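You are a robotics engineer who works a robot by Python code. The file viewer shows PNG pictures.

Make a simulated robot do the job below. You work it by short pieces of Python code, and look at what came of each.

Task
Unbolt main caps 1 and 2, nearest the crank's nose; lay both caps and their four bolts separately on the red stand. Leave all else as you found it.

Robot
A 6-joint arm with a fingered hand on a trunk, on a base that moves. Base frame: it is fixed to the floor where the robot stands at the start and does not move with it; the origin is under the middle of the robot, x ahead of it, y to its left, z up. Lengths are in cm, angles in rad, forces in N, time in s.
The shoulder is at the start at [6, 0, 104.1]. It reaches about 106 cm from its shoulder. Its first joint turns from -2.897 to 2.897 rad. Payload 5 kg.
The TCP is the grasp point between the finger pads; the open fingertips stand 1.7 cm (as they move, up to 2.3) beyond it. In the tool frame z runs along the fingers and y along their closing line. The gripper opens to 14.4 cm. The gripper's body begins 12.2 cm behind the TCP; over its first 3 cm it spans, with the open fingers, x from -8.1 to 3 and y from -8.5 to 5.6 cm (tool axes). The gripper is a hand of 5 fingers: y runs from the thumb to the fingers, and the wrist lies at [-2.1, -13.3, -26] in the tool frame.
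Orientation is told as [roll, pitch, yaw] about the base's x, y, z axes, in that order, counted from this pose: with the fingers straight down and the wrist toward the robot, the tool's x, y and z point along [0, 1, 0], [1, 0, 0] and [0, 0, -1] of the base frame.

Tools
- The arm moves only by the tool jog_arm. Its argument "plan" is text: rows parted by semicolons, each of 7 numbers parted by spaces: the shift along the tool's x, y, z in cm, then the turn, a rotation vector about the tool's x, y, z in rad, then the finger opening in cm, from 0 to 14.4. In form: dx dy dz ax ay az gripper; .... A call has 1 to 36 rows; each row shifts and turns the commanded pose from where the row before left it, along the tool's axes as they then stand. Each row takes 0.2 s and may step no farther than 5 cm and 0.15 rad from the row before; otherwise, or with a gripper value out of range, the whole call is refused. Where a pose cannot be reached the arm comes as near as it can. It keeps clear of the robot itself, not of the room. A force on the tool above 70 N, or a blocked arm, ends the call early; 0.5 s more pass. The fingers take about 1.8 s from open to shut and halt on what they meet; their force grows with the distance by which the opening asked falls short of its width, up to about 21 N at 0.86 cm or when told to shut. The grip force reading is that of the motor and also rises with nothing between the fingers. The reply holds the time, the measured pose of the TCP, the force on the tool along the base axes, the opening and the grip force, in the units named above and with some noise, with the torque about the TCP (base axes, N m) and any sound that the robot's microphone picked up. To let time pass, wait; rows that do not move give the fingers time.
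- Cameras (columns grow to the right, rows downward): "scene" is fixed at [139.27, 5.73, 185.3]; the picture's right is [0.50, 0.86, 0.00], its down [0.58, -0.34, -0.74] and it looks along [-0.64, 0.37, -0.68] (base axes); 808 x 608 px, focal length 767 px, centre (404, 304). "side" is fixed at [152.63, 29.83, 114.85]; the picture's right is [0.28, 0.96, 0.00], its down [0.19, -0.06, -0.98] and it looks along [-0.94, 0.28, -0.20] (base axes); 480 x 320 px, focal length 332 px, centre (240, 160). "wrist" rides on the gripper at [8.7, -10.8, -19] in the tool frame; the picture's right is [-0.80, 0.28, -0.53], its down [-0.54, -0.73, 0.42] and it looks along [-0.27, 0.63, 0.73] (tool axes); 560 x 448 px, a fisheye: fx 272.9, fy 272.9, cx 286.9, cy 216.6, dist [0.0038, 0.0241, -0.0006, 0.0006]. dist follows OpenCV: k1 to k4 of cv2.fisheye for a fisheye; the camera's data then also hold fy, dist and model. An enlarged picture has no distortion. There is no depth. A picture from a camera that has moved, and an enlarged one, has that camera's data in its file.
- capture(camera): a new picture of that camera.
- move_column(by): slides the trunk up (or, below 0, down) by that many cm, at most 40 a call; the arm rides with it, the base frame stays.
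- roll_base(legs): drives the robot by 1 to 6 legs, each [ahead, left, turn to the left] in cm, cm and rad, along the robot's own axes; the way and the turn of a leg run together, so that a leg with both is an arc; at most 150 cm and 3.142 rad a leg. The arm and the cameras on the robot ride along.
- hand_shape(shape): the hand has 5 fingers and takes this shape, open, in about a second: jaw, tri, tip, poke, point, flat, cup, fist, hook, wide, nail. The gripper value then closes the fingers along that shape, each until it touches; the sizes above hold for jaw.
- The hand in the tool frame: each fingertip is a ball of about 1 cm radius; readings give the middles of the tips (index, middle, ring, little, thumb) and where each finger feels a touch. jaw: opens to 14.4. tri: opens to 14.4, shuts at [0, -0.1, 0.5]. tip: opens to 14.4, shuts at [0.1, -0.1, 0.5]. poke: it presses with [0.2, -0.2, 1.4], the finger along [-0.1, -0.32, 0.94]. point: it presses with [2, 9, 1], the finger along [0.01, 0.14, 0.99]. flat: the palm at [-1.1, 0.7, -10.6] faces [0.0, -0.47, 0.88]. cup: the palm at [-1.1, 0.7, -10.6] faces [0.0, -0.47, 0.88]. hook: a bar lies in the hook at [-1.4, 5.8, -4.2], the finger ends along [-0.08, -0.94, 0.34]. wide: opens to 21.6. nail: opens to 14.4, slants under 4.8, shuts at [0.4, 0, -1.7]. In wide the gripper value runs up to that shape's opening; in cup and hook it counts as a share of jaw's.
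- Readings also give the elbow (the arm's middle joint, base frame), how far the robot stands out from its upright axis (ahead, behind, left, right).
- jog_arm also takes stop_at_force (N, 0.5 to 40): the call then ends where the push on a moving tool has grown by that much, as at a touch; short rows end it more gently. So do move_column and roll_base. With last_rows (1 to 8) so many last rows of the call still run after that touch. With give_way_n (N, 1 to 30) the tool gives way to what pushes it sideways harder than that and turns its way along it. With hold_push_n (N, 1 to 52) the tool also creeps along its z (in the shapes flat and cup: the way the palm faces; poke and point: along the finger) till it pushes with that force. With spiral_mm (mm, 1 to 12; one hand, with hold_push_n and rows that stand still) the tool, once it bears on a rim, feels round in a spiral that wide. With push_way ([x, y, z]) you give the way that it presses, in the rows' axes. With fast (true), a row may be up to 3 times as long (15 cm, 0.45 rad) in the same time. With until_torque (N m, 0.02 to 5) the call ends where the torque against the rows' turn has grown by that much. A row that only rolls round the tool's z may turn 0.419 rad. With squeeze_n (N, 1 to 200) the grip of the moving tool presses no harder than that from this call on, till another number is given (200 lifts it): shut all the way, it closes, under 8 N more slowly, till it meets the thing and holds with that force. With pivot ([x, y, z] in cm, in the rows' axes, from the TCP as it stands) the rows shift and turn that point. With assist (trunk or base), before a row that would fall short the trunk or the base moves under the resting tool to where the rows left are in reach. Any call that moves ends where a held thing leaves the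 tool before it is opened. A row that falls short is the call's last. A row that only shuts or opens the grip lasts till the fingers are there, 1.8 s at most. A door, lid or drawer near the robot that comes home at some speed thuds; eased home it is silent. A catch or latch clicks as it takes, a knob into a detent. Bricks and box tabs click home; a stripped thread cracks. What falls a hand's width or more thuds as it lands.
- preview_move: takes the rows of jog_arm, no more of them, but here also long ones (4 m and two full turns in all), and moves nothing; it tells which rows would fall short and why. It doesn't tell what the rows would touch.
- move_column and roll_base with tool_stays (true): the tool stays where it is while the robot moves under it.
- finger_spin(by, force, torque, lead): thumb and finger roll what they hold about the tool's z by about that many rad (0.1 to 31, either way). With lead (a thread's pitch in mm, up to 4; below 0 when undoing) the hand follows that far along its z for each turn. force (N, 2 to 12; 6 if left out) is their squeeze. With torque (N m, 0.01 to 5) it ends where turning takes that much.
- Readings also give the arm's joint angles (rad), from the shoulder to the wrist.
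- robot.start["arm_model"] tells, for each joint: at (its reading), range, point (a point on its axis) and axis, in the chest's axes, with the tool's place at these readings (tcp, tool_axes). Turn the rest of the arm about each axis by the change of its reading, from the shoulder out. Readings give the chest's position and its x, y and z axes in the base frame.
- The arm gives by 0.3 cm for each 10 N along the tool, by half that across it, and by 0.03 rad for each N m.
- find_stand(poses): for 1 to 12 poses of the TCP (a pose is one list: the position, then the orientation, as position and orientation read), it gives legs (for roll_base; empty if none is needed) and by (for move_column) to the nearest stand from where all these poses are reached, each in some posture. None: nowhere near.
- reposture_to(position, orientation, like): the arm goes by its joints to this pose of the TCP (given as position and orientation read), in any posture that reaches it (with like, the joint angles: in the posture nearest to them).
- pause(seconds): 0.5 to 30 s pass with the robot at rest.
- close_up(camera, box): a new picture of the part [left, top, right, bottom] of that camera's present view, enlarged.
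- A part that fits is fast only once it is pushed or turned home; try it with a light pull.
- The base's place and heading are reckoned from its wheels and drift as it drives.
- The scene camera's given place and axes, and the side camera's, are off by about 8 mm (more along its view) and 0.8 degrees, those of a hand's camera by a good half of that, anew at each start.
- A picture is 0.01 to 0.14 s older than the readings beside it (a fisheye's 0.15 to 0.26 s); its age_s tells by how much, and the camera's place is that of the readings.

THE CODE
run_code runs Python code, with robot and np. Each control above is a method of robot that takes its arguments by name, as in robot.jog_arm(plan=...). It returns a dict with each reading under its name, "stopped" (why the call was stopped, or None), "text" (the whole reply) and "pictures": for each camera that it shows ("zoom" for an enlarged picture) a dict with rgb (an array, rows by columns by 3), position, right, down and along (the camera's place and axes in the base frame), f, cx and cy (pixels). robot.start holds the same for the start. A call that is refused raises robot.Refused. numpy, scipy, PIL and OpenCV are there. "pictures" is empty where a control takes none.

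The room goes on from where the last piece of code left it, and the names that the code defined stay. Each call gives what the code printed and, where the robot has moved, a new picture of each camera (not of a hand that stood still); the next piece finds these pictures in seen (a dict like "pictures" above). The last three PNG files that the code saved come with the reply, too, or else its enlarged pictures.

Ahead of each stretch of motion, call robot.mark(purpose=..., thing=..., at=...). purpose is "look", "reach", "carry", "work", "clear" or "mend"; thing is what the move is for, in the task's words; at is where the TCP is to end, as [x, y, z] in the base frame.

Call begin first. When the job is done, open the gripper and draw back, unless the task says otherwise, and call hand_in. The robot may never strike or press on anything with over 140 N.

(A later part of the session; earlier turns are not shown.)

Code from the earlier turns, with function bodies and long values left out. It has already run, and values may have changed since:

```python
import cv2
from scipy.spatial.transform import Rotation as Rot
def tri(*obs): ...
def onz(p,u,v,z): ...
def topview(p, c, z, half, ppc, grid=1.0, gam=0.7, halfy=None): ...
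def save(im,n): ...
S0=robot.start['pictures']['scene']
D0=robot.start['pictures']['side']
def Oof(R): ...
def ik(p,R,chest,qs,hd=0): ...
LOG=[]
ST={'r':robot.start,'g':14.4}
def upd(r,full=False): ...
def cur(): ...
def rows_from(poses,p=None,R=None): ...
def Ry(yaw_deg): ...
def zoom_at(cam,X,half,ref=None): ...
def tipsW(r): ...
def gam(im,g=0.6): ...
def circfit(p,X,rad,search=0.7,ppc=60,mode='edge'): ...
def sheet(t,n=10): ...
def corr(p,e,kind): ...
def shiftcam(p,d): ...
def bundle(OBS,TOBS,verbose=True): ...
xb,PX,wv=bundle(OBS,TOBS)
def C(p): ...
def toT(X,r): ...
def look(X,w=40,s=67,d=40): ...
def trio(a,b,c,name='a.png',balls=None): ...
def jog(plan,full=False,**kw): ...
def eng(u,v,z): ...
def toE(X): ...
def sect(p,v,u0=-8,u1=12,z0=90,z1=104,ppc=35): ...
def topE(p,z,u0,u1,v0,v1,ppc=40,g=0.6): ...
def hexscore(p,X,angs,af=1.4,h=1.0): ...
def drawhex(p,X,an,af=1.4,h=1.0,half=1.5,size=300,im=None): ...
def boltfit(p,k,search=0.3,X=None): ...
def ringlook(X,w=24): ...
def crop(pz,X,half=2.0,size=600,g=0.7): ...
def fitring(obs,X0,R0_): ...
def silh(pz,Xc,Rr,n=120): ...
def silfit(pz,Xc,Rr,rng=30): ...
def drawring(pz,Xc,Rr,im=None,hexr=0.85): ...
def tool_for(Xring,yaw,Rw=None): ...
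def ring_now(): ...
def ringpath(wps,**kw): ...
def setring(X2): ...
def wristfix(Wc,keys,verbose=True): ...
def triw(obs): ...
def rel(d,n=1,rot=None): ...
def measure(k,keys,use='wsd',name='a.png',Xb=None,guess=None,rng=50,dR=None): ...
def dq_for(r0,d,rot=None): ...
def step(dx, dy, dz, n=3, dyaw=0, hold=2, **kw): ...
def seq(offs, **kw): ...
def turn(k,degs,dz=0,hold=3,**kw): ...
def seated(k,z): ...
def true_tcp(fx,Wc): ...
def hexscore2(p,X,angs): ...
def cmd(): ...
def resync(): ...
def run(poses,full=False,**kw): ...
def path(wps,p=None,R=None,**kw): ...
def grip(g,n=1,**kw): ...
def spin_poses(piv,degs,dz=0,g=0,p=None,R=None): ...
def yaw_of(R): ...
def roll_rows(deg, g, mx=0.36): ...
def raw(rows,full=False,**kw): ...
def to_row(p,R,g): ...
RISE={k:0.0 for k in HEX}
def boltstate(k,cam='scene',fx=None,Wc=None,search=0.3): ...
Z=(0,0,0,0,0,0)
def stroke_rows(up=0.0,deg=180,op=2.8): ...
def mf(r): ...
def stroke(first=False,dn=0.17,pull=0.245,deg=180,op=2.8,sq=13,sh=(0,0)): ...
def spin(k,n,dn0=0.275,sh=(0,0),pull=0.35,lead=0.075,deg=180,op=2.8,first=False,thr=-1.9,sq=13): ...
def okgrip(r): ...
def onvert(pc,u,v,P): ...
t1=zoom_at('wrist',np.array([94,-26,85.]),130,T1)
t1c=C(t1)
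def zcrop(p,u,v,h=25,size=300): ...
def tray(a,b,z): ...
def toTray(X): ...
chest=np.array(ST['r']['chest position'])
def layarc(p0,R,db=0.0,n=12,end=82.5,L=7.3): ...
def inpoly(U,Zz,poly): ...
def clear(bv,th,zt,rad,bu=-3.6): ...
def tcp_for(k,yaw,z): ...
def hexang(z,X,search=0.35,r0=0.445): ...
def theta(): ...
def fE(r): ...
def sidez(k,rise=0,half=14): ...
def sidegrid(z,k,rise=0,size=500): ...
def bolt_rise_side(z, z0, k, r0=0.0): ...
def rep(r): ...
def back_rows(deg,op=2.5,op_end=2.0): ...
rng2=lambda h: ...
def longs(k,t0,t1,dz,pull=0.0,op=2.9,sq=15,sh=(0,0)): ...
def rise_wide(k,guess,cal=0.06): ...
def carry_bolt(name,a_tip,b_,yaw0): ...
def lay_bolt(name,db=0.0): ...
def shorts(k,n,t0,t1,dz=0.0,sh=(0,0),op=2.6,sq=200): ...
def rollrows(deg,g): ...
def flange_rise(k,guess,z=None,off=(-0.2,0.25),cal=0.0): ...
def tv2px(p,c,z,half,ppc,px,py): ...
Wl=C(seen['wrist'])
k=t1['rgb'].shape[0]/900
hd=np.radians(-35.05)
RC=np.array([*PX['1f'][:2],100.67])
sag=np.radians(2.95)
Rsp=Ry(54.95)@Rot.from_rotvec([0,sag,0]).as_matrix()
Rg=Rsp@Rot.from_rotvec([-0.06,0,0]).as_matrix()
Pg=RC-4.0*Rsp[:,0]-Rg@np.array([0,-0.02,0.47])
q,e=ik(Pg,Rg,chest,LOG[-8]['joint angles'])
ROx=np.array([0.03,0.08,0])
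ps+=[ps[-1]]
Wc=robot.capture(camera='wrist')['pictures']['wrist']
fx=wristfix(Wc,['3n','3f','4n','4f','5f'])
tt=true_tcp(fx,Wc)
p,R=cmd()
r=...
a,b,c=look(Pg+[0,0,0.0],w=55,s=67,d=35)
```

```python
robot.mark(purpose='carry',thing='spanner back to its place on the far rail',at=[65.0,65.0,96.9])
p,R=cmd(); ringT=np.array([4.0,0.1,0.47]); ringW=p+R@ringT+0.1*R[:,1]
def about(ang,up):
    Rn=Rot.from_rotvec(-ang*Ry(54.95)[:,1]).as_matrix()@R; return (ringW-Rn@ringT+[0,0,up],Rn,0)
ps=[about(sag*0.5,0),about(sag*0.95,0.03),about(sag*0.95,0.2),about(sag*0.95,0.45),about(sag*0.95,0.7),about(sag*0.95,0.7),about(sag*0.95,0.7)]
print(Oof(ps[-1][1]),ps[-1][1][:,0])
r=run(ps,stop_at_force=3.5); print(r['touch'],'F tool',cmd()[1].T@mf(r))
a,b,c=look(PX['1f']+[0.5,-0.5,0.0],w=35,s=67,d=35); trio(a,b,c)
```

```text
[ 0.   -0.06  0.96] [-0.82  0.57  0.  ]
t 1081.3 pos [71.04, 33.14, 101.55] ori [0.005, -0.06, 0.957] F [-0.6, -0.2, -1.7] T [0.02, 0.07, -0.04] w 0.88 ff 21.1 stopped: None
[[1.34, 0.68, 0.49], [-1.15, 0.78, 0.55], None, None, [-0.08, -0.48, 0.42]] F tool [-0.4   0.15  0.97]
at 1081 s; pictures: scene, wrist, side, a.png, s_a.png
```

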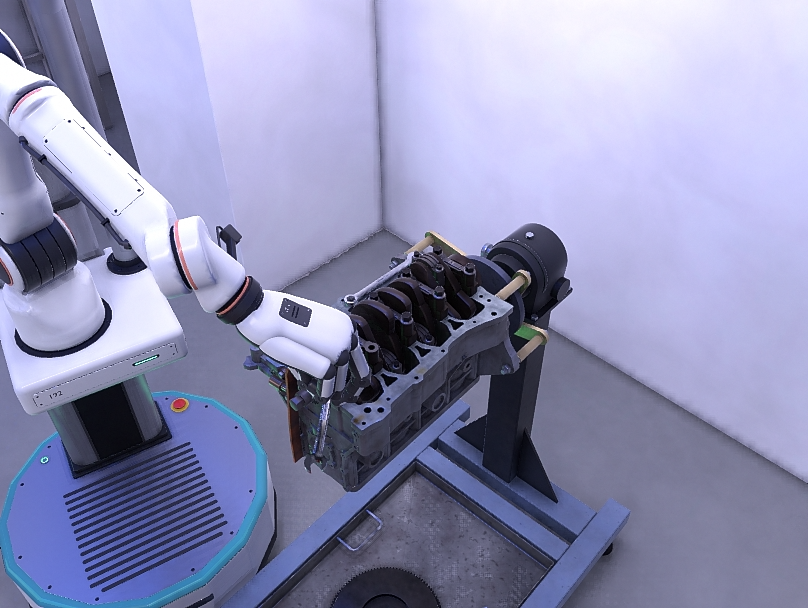

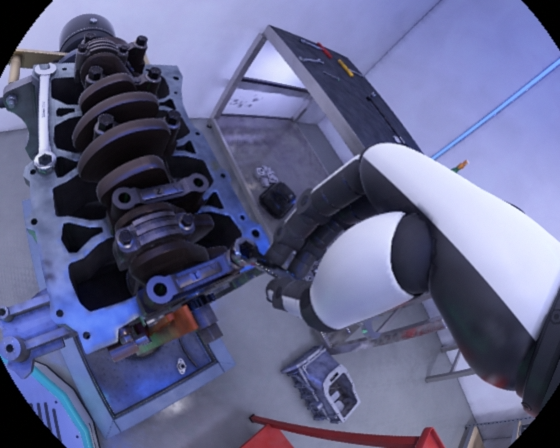

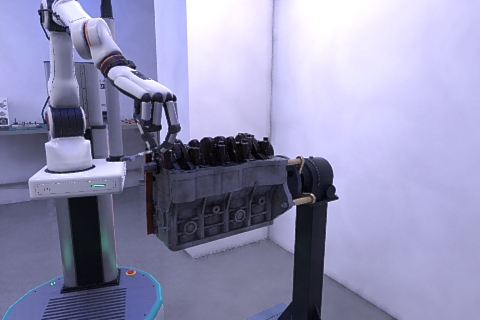

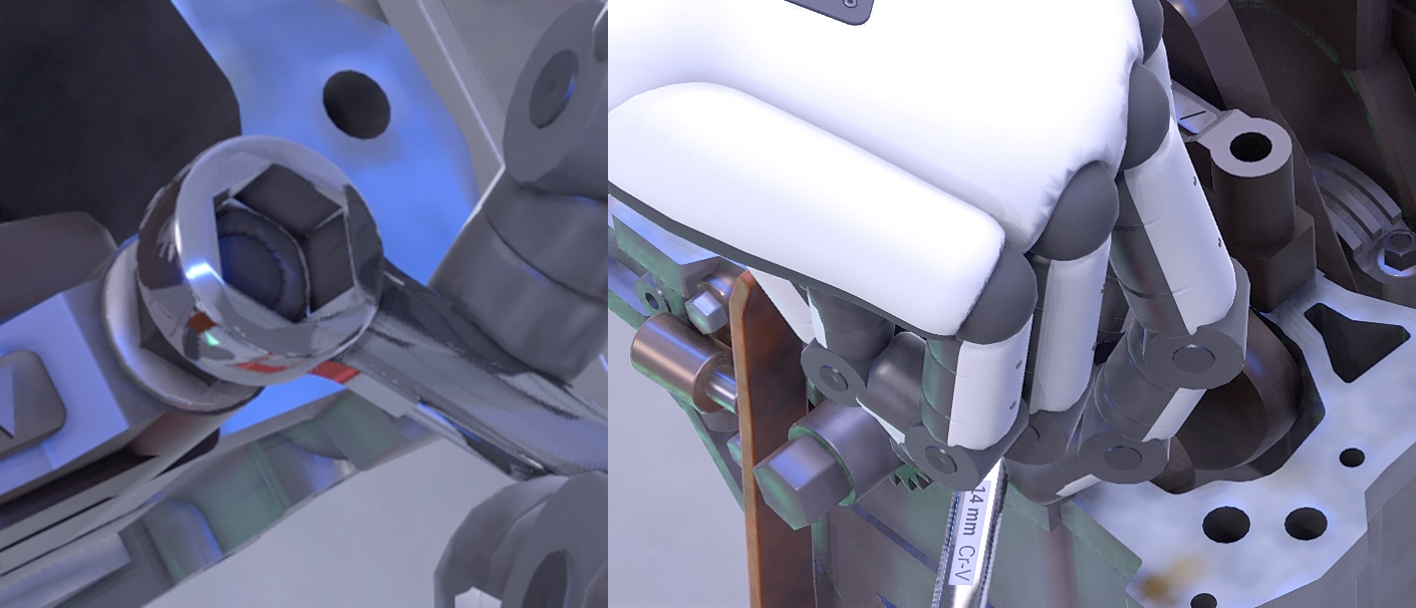

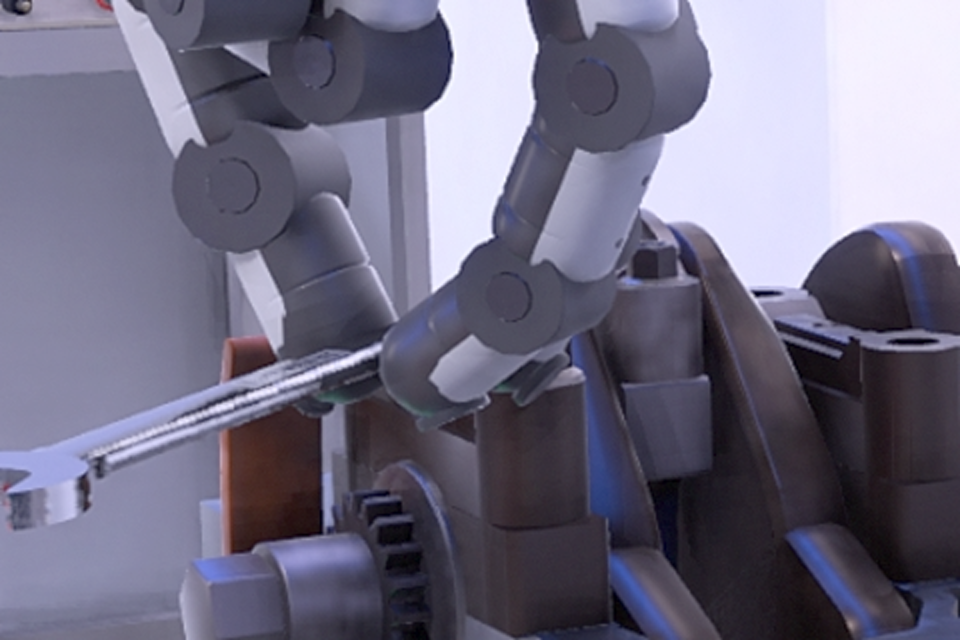

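```python
p,R=cmd()
r=run([(p+[0,0,0.4],R,0),(p+[0,0,0.9],R,0),(p+[0,0,1.5],R,0)],stop_at_force=3.5)
if not r['stopped']:
    Rpl=Ry(7.3)@Rot.from_rotvec([0,np.radians(2.0),0]).as_matrix()@Rot.from_rotvec([-0.06,0,0]).as_matrix()
    ringP=np.array([64.4,69.0,96.45]); Ppl=ringP-Rpl@ringT-ROx; print(Ppl)
    p,R=cmd()
    ps=path([(p+[0.5,0,3.0],R,0),((72,48,106.5),Ry(28)@Rot.from_rotvec([-0.06,0,0]).as_matrix(),0),(Ppl+[1.5,-1.5,7.5],Rpl,0),(Ppl+[0,0,2.2],Rpl,0)],step=3.2,astep=0.11,blend=4); ps+=[ps[-1]]
    r=run(ps); print(r['touch'])
    rl=C(zoom_at('scene',np.array([65.5,61,98]),85,S0)); rd=C(zoom_at('side',np.array([65.5,61,98]),45,D0))
    Wc=robot.capture(camera='wrist')['pictures']['wrist']; wz=C(zoom_at('wrist',ringP+[0,0,2],70,Wc))
    save(np.hstack([gam(rl['rgb'],0.8),cv2.resize(gam(wz['rgb'],0.7),(608,608))]),'a.png'); save(cv2.resize(gam(rd['rgb'],0.7),(1200,800),interpolation=cv2.INTER_CUBIC),'b.png')
```

```text
t 1082.5 pos [70.88, 33.27, 103.21] ori [0.005, -0.06, 0.957] F [-0.8, 0.1, -1.8] T [0.05, -0.02, -0.01] w 0.86 ff 21.0 stopped: None
[64.75 64.92 96.77]
t 1085.7 pos [64.79, 64.96, 98.84] ori [0.031, -0.062, 0.125] F [0.3, -0.3, 0.1] T [0.07, -0.01, 0.01] w 0.86 ff 21.1 stopped: None
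[[1.28, 0.7, 0.49], [-1.22, 0.66, 0.48], None, None, [0.07, -0.49, 0.42]]
at 1086 s; pictures: scene, wrist, side, a.png, b.png
```

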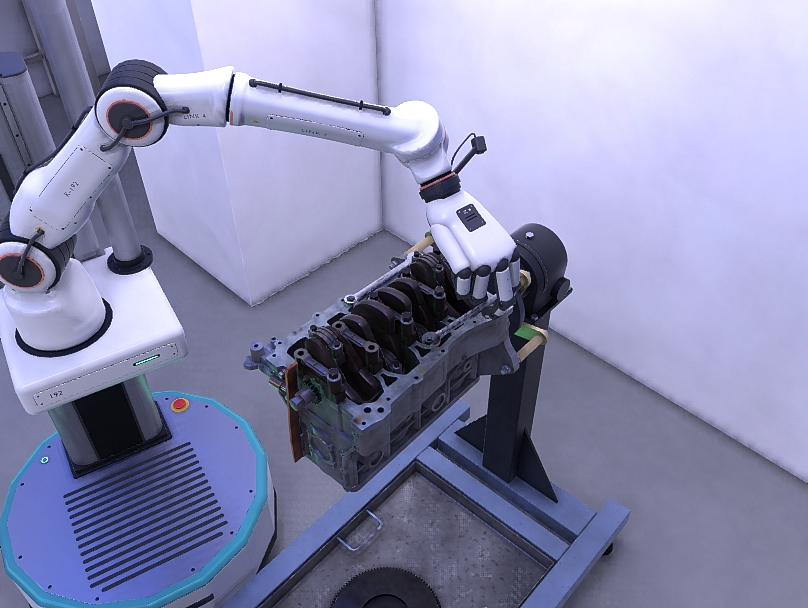

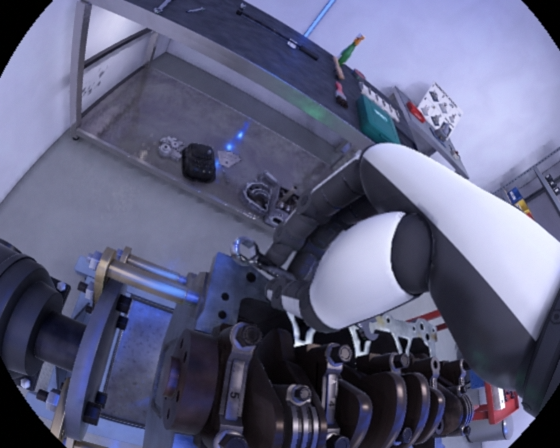

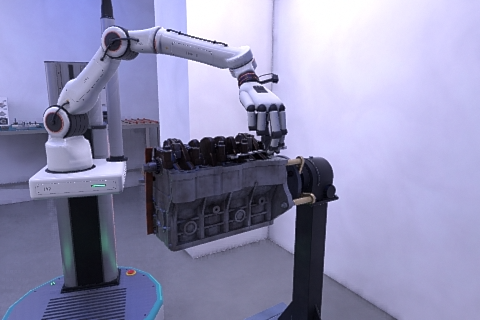

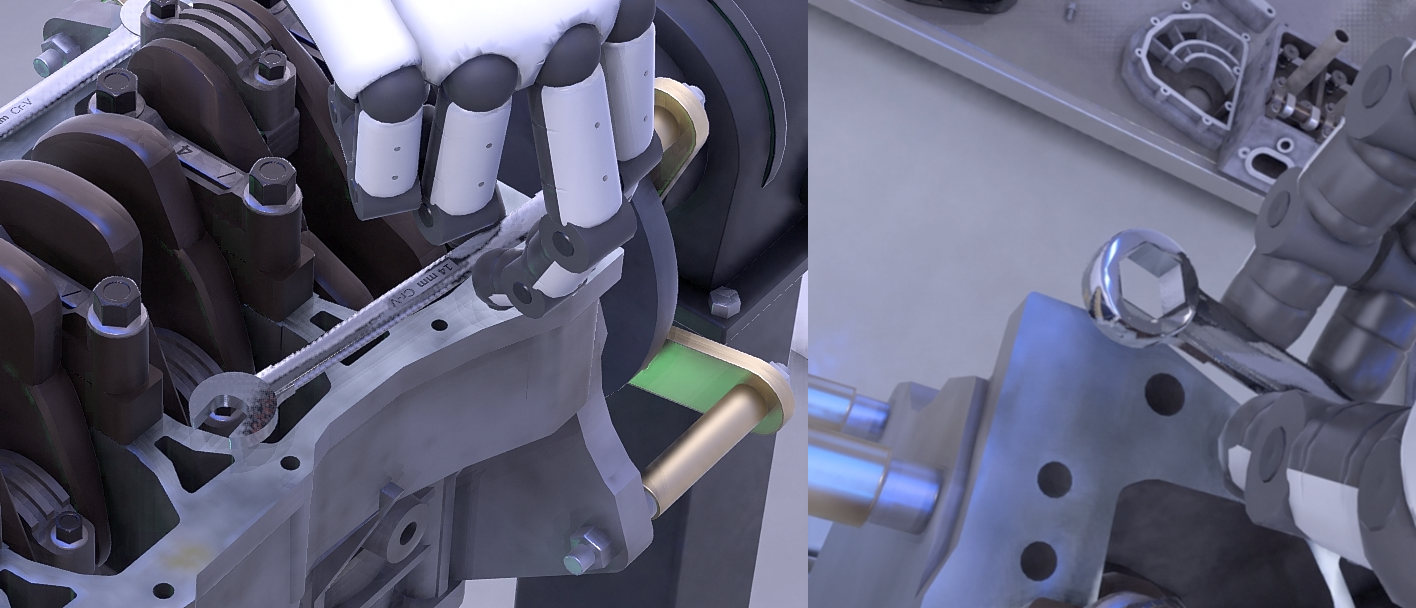

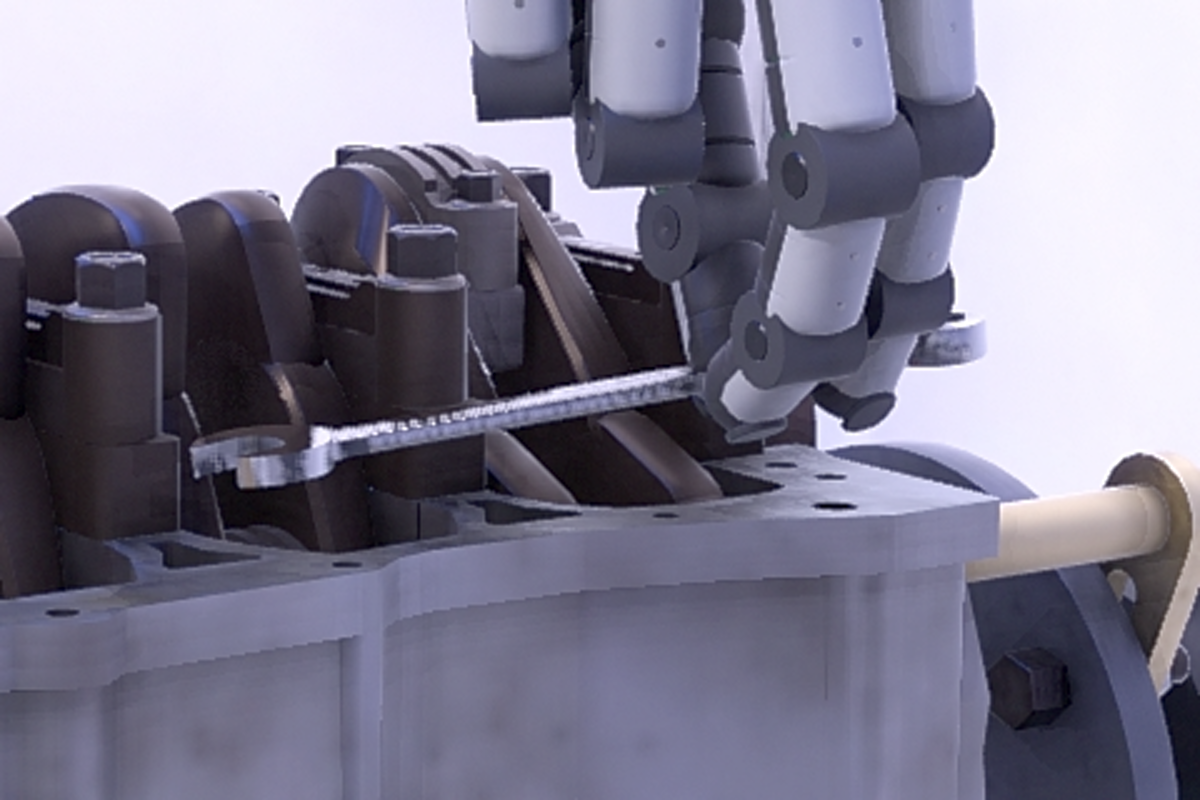

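```python
kd=rd['rgb'].shape[1]/1200
J1,e1=tri((rl,193,424),(rd,193*kd,447*kd)); J2,e2=tri((rl,232,438),(rd,238*kd,459*kd)); print(J1,e1,J2,e2)
zj=(J1[2]+J2[2])/2; print('jaw disc centre',onz(rl,234,408,zj+0.05)); P,R=cur(); print('ring',P+R@ringT+ROx)
save(topview(rl,(65.5,58),zj,8,50,grid=1),'a.png')
```

```text
[66.47 51.66 97.73] [0.05 0.05] [67.66 52.37 97.7 ] [0.02 0.02]
jaw disc centre [66.57 53.15 97.76]
ring [64.44 69.04 98.5 ]
at 1086 s; pictures: a.png
```

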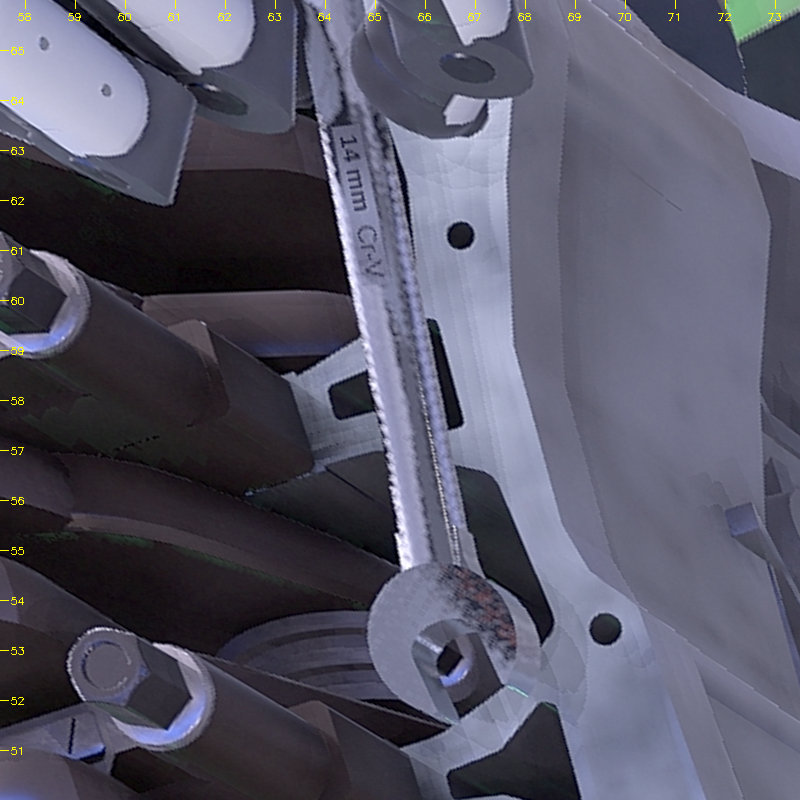

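```python
p,R=cmd()
r=run([(p-[0,0,d],R,0) for d in (0.45,0.9,1.3,1.55,1.75,1.95,2.15,2.35,2.55)],stop_at_force=2.5); print(r['touch'])
rd=C(zoom_at('side',np.array([65.5,61,97]),45,D0)); save(cv2.resize(gam(rd['rgb'],0.7),(1200,800),interpolation=cv2.INTER_CUBIC),'b.png')
```

```text
t 1087.9 pos [64.76, 64.93, 96.88] ori [0.033, -0.06, 0.127] F [0.1, -0.5, 0.9] T [0.03, 0.06, 0.0] w 0.82 ff 20.7 stopped: stopped in row 9: the force on the tool changed by as much as was asked; the commanded pose now lies on the row's line, as far along as the tool got
[[1.29, 0.66, 0.48], [-1.24, 0.71, 0.52], None, None, [-0.02, -0.59, 0.45]]
at 1088 s; pictures: scene, wrist, side, b.png
```

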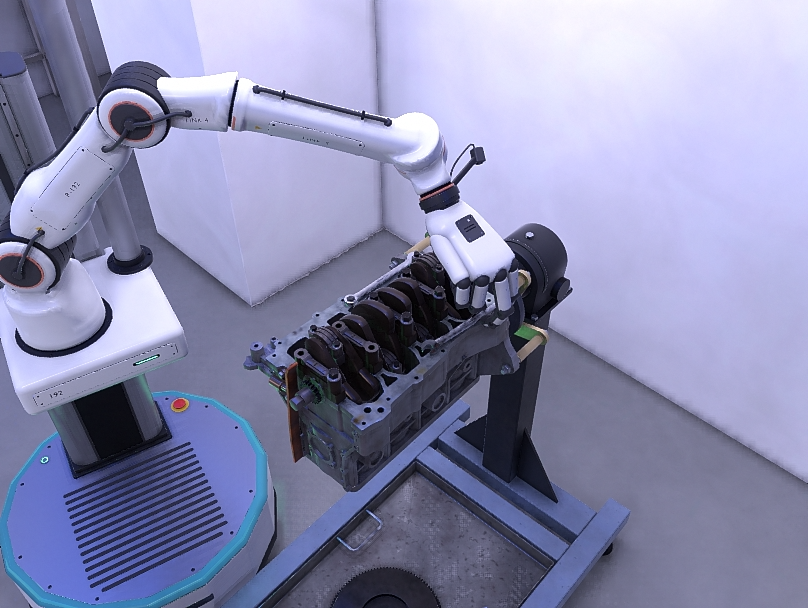

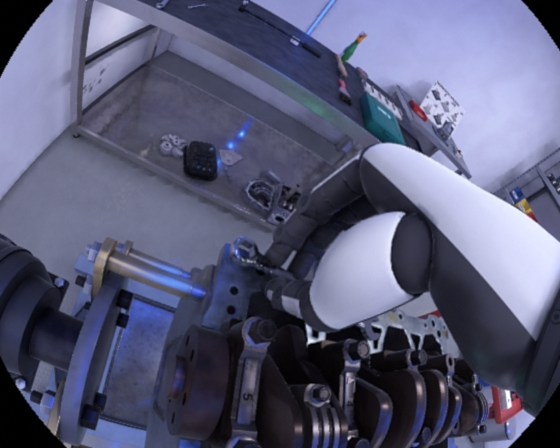

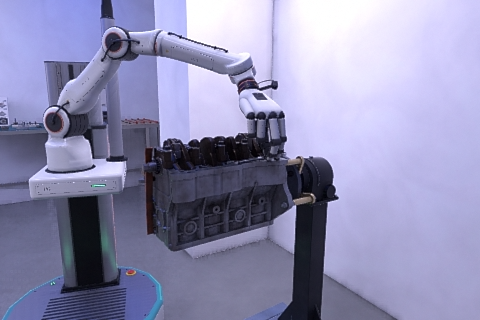

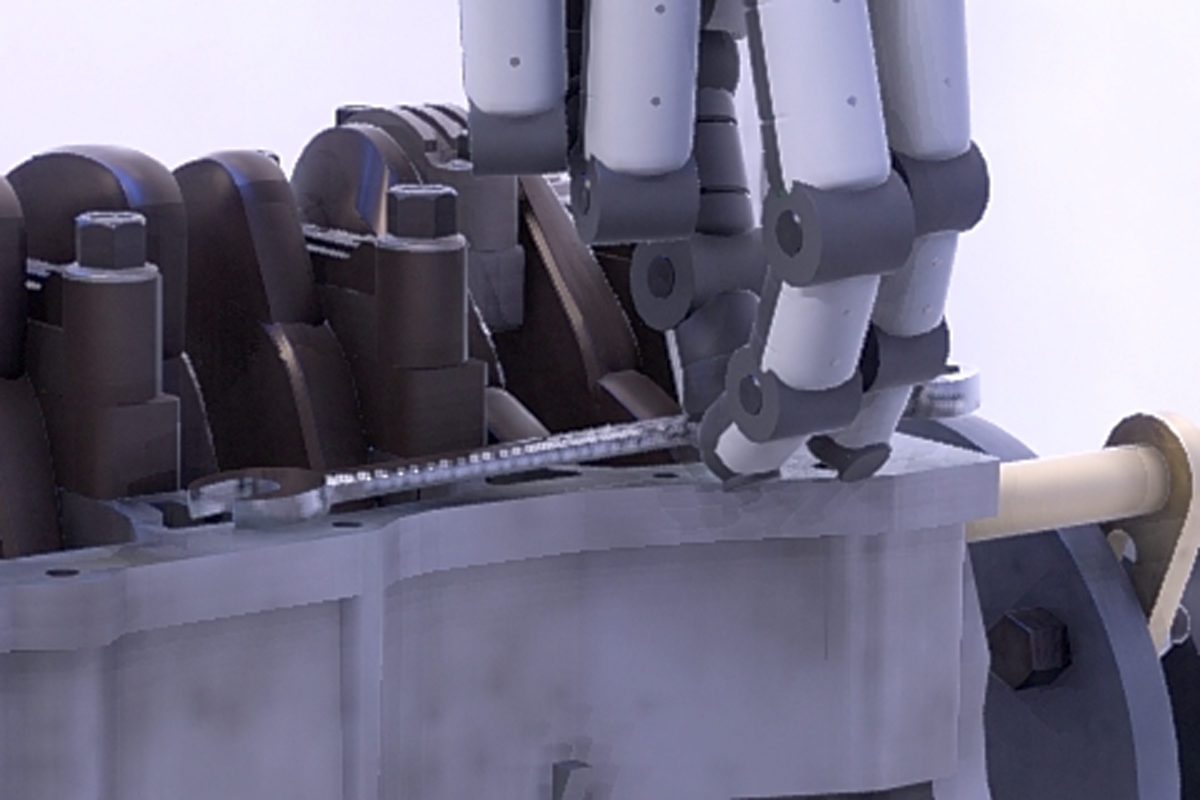

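```python
robot.mark(purpose='clear',thing='spanner',at=[66,61,107])
p,R=cmd(); p=p+[0,0,0.05]
r=run([(p,R,1.3),(p,R,1.3),(p,R,2.2),(p,R,2.2)])
rl=C(zoom_at('scene',np.array([65.5,61,96]),85,S0)); 
r=run([(p+[0,0,1.0],R,2.2),(p+[0,0,3.0],R,2.2),(p+[0.5,-0.7,6.0],R,2.4),(p+[1.2,-2.5,9.0],R,2.6),(p+[1.5,-4,10.5],R,2.8)])
Wc=robot.capture(camera='wrist')['pictures']['wrist']; wz=C(zoom_at('wrist',np.array([65.5,63,96]),90,Wc)); rl2=C(zoom_at('scene',np.array([65.5,61,96]),85,S0))
save(np.hstack([topview(rl2,(65.5,61),95.9,11,30,grid=1),topview(wz,(65.5,61),95.9,11,30,grid=1)]),'a.png')
```

```text
t 1089.8 pos [64.77, 64.89, 96.88] ori [0.03, -0.062, 0.125] F [-0.9, -0.4, 0.0] T [-0.01, -0.01, 0.01] w 2.09 ff 0.1 stopped: None
t 1091.3 pos [66.36, 60.92, 107.22] ori [0.038, -0.057, 0.126] F [-0.1, 0.5, 0.4] T [0.02, 0.02, 0.01] w 2.71 ff 0.0 stopped: None
at 1091 s; pictures: scene, wrist, side, a.png
```

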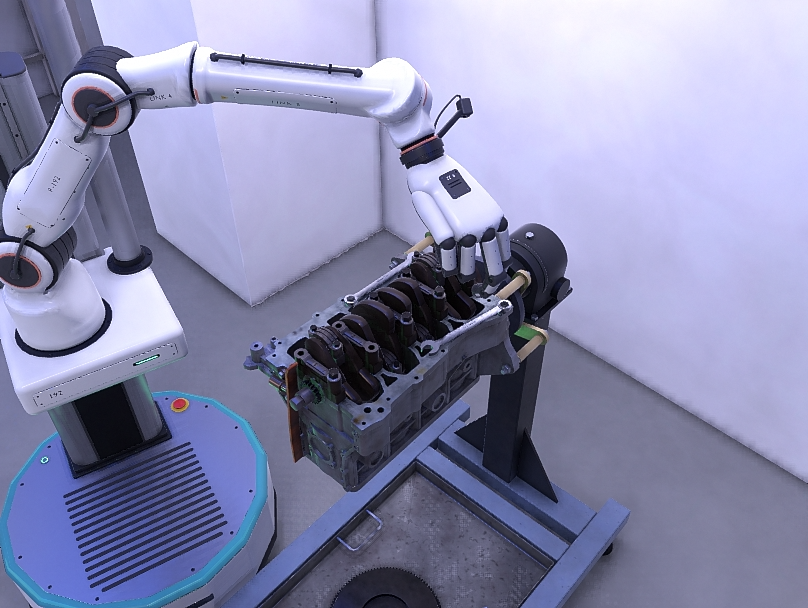

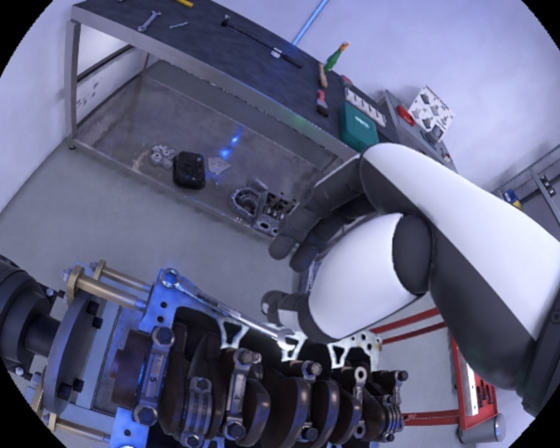

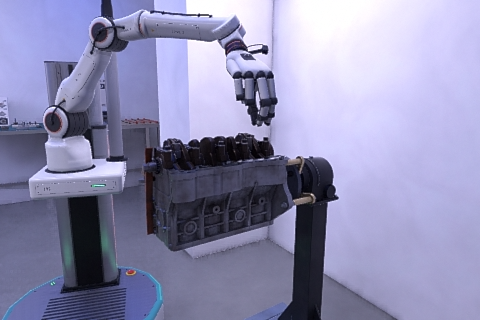

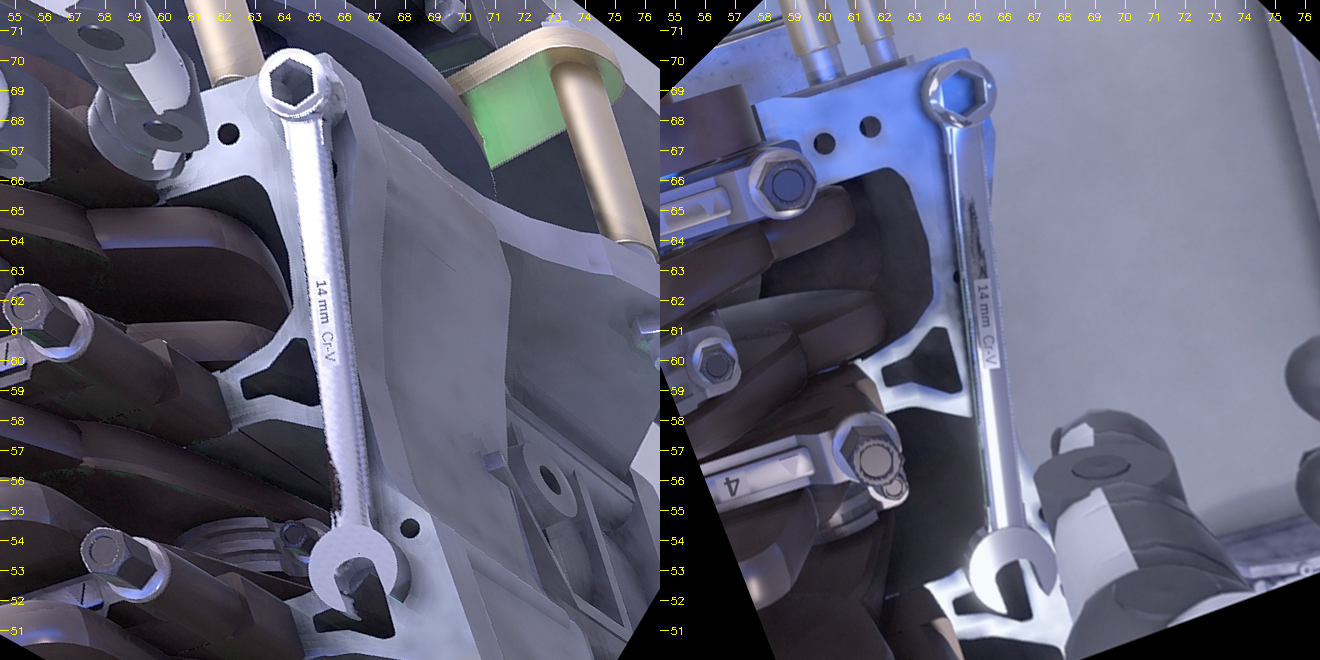

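```python
RISE['1f']=0.0
rise,an,im=boltstate('1f'); save(im,'a.png')
y0=(an+33)%60-60; print('yaw0',y0)
q=np.array(ST['r']['joint angles'])
for yw in np.arange(y0-30,y0+211,30):
    q,e=ik(tcp_for('1f',yw,101.5),Ry(yw),chest,q if yw>y0-30 else [-0.7,0.4,0,1.4,-1.3,1.8,1.3]); print(yw,q,round(e,2))
```

```text
1f scene rise 0.011 lateral 0.00 hex 24
yaw0 -3.0
-33.0 [-0.36  0.55  0.    1.58 -1.42  1.46  1.88] 0.0
-3.0 [-0.28  0.4   0.    1.76 -1.2   0.99  1.53] 0.0
27.0 [-0.13  0.34  0.    1.82 -0.61  0.68  0.68] 0.0
57.0 [ 0.01  0.42  0.    1.74 -0.02  0.86 -0.44] 0.0
87.0 [ 0.08  0.58  0.    1.53  0.01  1.29 -1.14] 0.0
117.0 [ 0.08  0.78  0.    1.25 -0.21  1.77 -1.68] 0.0
147.0 [ 0.03  0.99  0.    0.92 -0.59  2.3  -2.28] 0.0
177.0 [-0.06  1.1   0.    0.74 -1.11  2.75 -3.  ] 1.36
207.0 [-0.2   0.91  0.    1.07 -1.06  2.33 -3.  ] 8.47
at 1091 s; pictures: a.png
```

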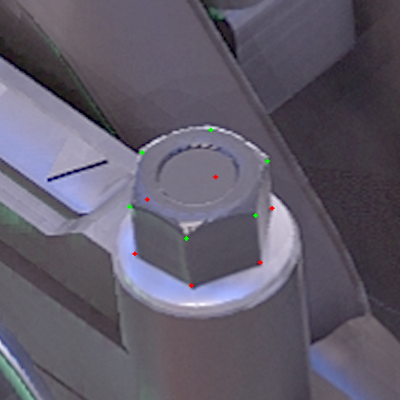

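```python
y0=-63.0
print(ik(tcp_for('1f',y0,101.5),Ry(y0),chest,[-0.4,0.6,0,1.4,-1.4,1.8,2.0]))
tgt=tcp_for('1f',y0,103.0)
robot.mark(purpose='reach',thing='bolt of main cap 1 (far)',at=list(tcp_for('1f',y0,101.5)))
r=upd(robot.hand_shape(shape='tip')); ST['g']=14.4
ps=path([((67.5,42,108),Ry(-45),4.0),(tgt+[0,0.7,3.0],Ry(y0),2.8),(tgt,Ry(y0),2.8)],step=3.2,astep=0.13,blend=3); ps+=[ps[-1]]
print(len(ps),robot.preview_move(plan=rows_from(ps,*cmd()))['text']); r=run(ps)
Wc=robot.capture(camera='wrist')['pictures']['wrist']
print('reading',cur()[0],'cmd',cmd()[0],'bolt',PX['1f'],r['fingertips'],r['joint angles'])
a,b,c=look(PX['1f']+[0,0,0.7],w=45,s=67,d=30); trio(a,b,c)
Y,_,_=circfit(a,PX['1f'],0.445,search=0.4); print('bolt seen from the hand at',Y-PX['1f'])
```

```text
(array([-0.37,  0.74,  0.  ,  1.3 , -1.54,  1.95,  2.04]), np.float64(1.6416471643807808e-14))
t 1092.2 pos [66.33, 60.7, 107.25] ori [0.037, -0.056, 0.125] F [1.0, -0.5, -0.1] T [0.02, 0.01, -0.01] w 13.53 ff 0.1 stopped: None
13 every row is in reach
fingertips at the last pose, as now bent (base frame): [[71.0, 28.7, 102.3], [66.1, 35.3, 109.5], [63.9, 34.7, 110.8], [62.3, 34.1, 111.7], [63.7, 42.7, 102.6]]
t 1095.5 pos [67.49, 35.26, 102.83] ori [-0.002, 0.004, -1.097] F [0.4, -1.1, -0.5] T [0.01, 0.01, 0.02] w 2.72 ff 0.1 stopped: None
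reading [ 67.49  35.26 102.83] cmd [ 67.5   35.54 103.  ] bolt [ 67.62  35.6  101.12] [[0.04, 2.36, 0.6], [-1.17, -0.5, -6.75], [-3.6, -1.06, -7.86], [-5.14, -1.25, -8.82], [-0.04, -2.52, 0.44]] [-0.813, 0.424, 0.0, 1.379, -1.222, 1.925, 1.358]
bolt seen from the hand at [ 0.18 -0.2   0.  ]
at 1095 s; pictures: scene, wrist, side, a.png, s_a.png
```

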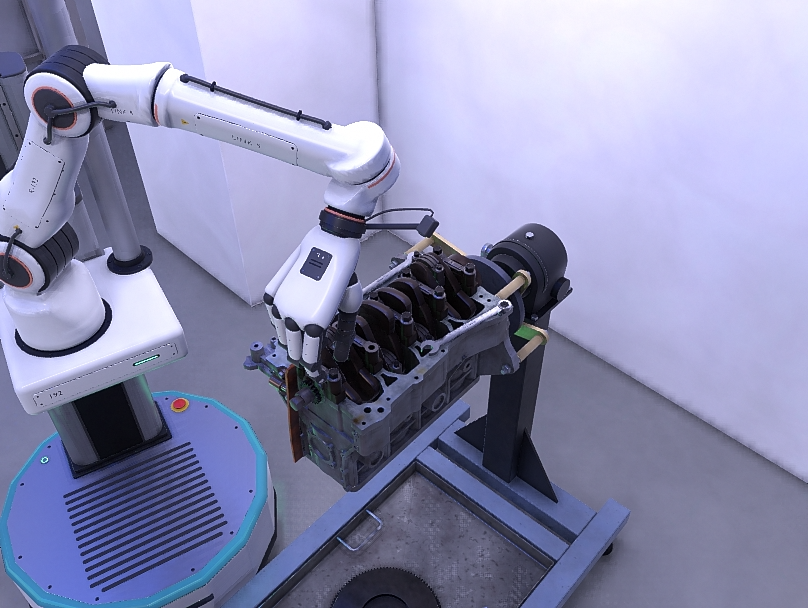

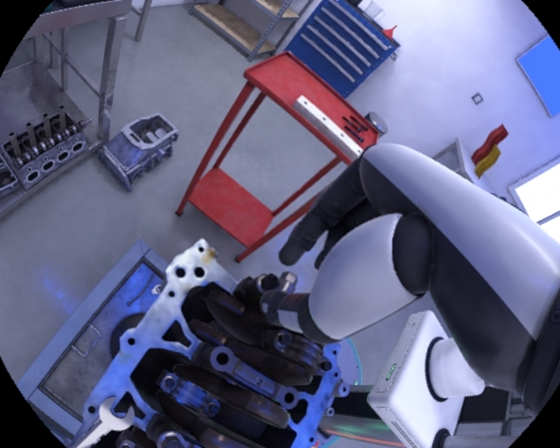

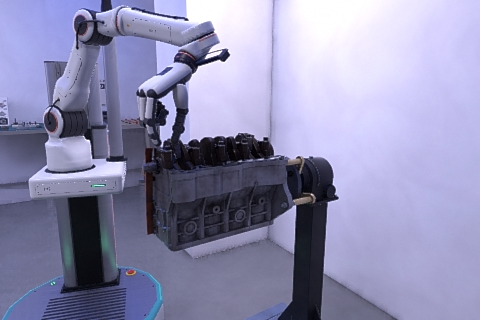

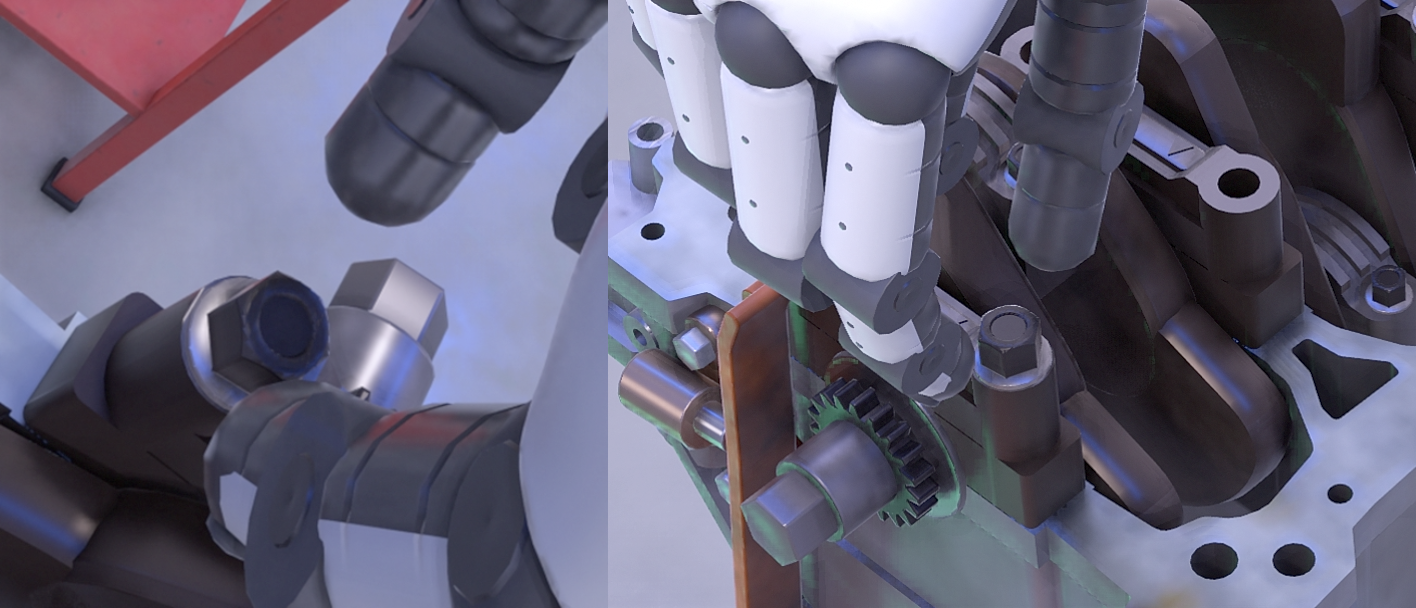

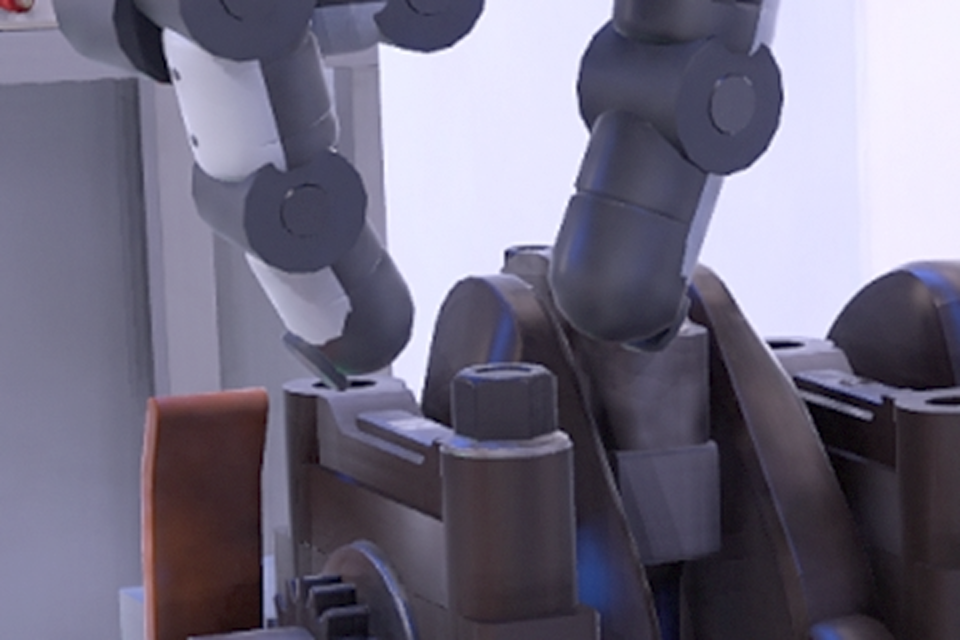

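```python
p,R=cmd()
r=run([(p+[0.12,0.14,-0.7],R,2.7),(p+[0.14,0.16,-1.42],R,2.6),(p+[0.14,0.16,-1.42],R,2.6)],stop_at_force=5)
if not r['stopped']:
    robot.mark(purpose='work',thing='bolt of main cap 1 (far)',at=list(cur()[0]+[0,0,1.8]))
    r=raw([Z+(0,)]*3,squeeze_n=16); rep(r)
    a0=look(PX['1f'],w=30)[0]
    if okgrip(r):
        r=raw(roll_rows(180,0)+[Z+(0,)]*2); rep(r)
a1=look(PX['1f'],w=30)[0]; s0=sidez('1f')
save(np.hstack([gam(a0['rgb'],0.55),gam(a1['rgb'],0.55),sidegrid(s0,'1f',size=560)]),'a.png'); print(flange_rise('1f',0.08,s0))
```

```text
t 1096.4 pos [67.55, 35.6, 101.58] ori [-0.002, 0.004, -1.097] F [-0.7, -0.2, -0.5] T [-0.01, 0.0, 0.02] w 2.61 ff 0.0 stopped: None
t 1098.3 pos [67.56, 35.57, 101.6] ori [-0.002, 0.002, -1.097] F [-0.9, -0.9, 1.4] T [-0.05, -0.03, -0.06] w 0.82 ff 16.3 stopped: None
   theta -80.6 F(u,v,z) [-0.47 -0.35  0.25] pos E [  3.53  -0.01 101.6 ] [[0.19, 0.71, 0.56], None, None, None, [-0.04, -0.67, 0.31]] [0.06, 1.4, 0.59] [-0.03, -1.6, 0.36]
t 1101.6 pos [67.71, 35.63, 101.61] ori [-0.006, -0.003, 2.045] F [3.1, 0.7, 1.9] T [0.02, -0.02, -0.02] w 0.74 ff 15.7 stopped: None
   theta 99.4 F(u,v,z) [2.09 0.13 2.33] pos E [  3.69   0.   101.61] [[0.17, 0.71, 0.59], None, None, None, [0.08, -0.69, 0.38]] [0.06, 1.4, 0.59] [0.02, -1.53, 0.41]
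0.024999999999994804
at 1102 s; pictures: scene, wrist, side, a.png
```

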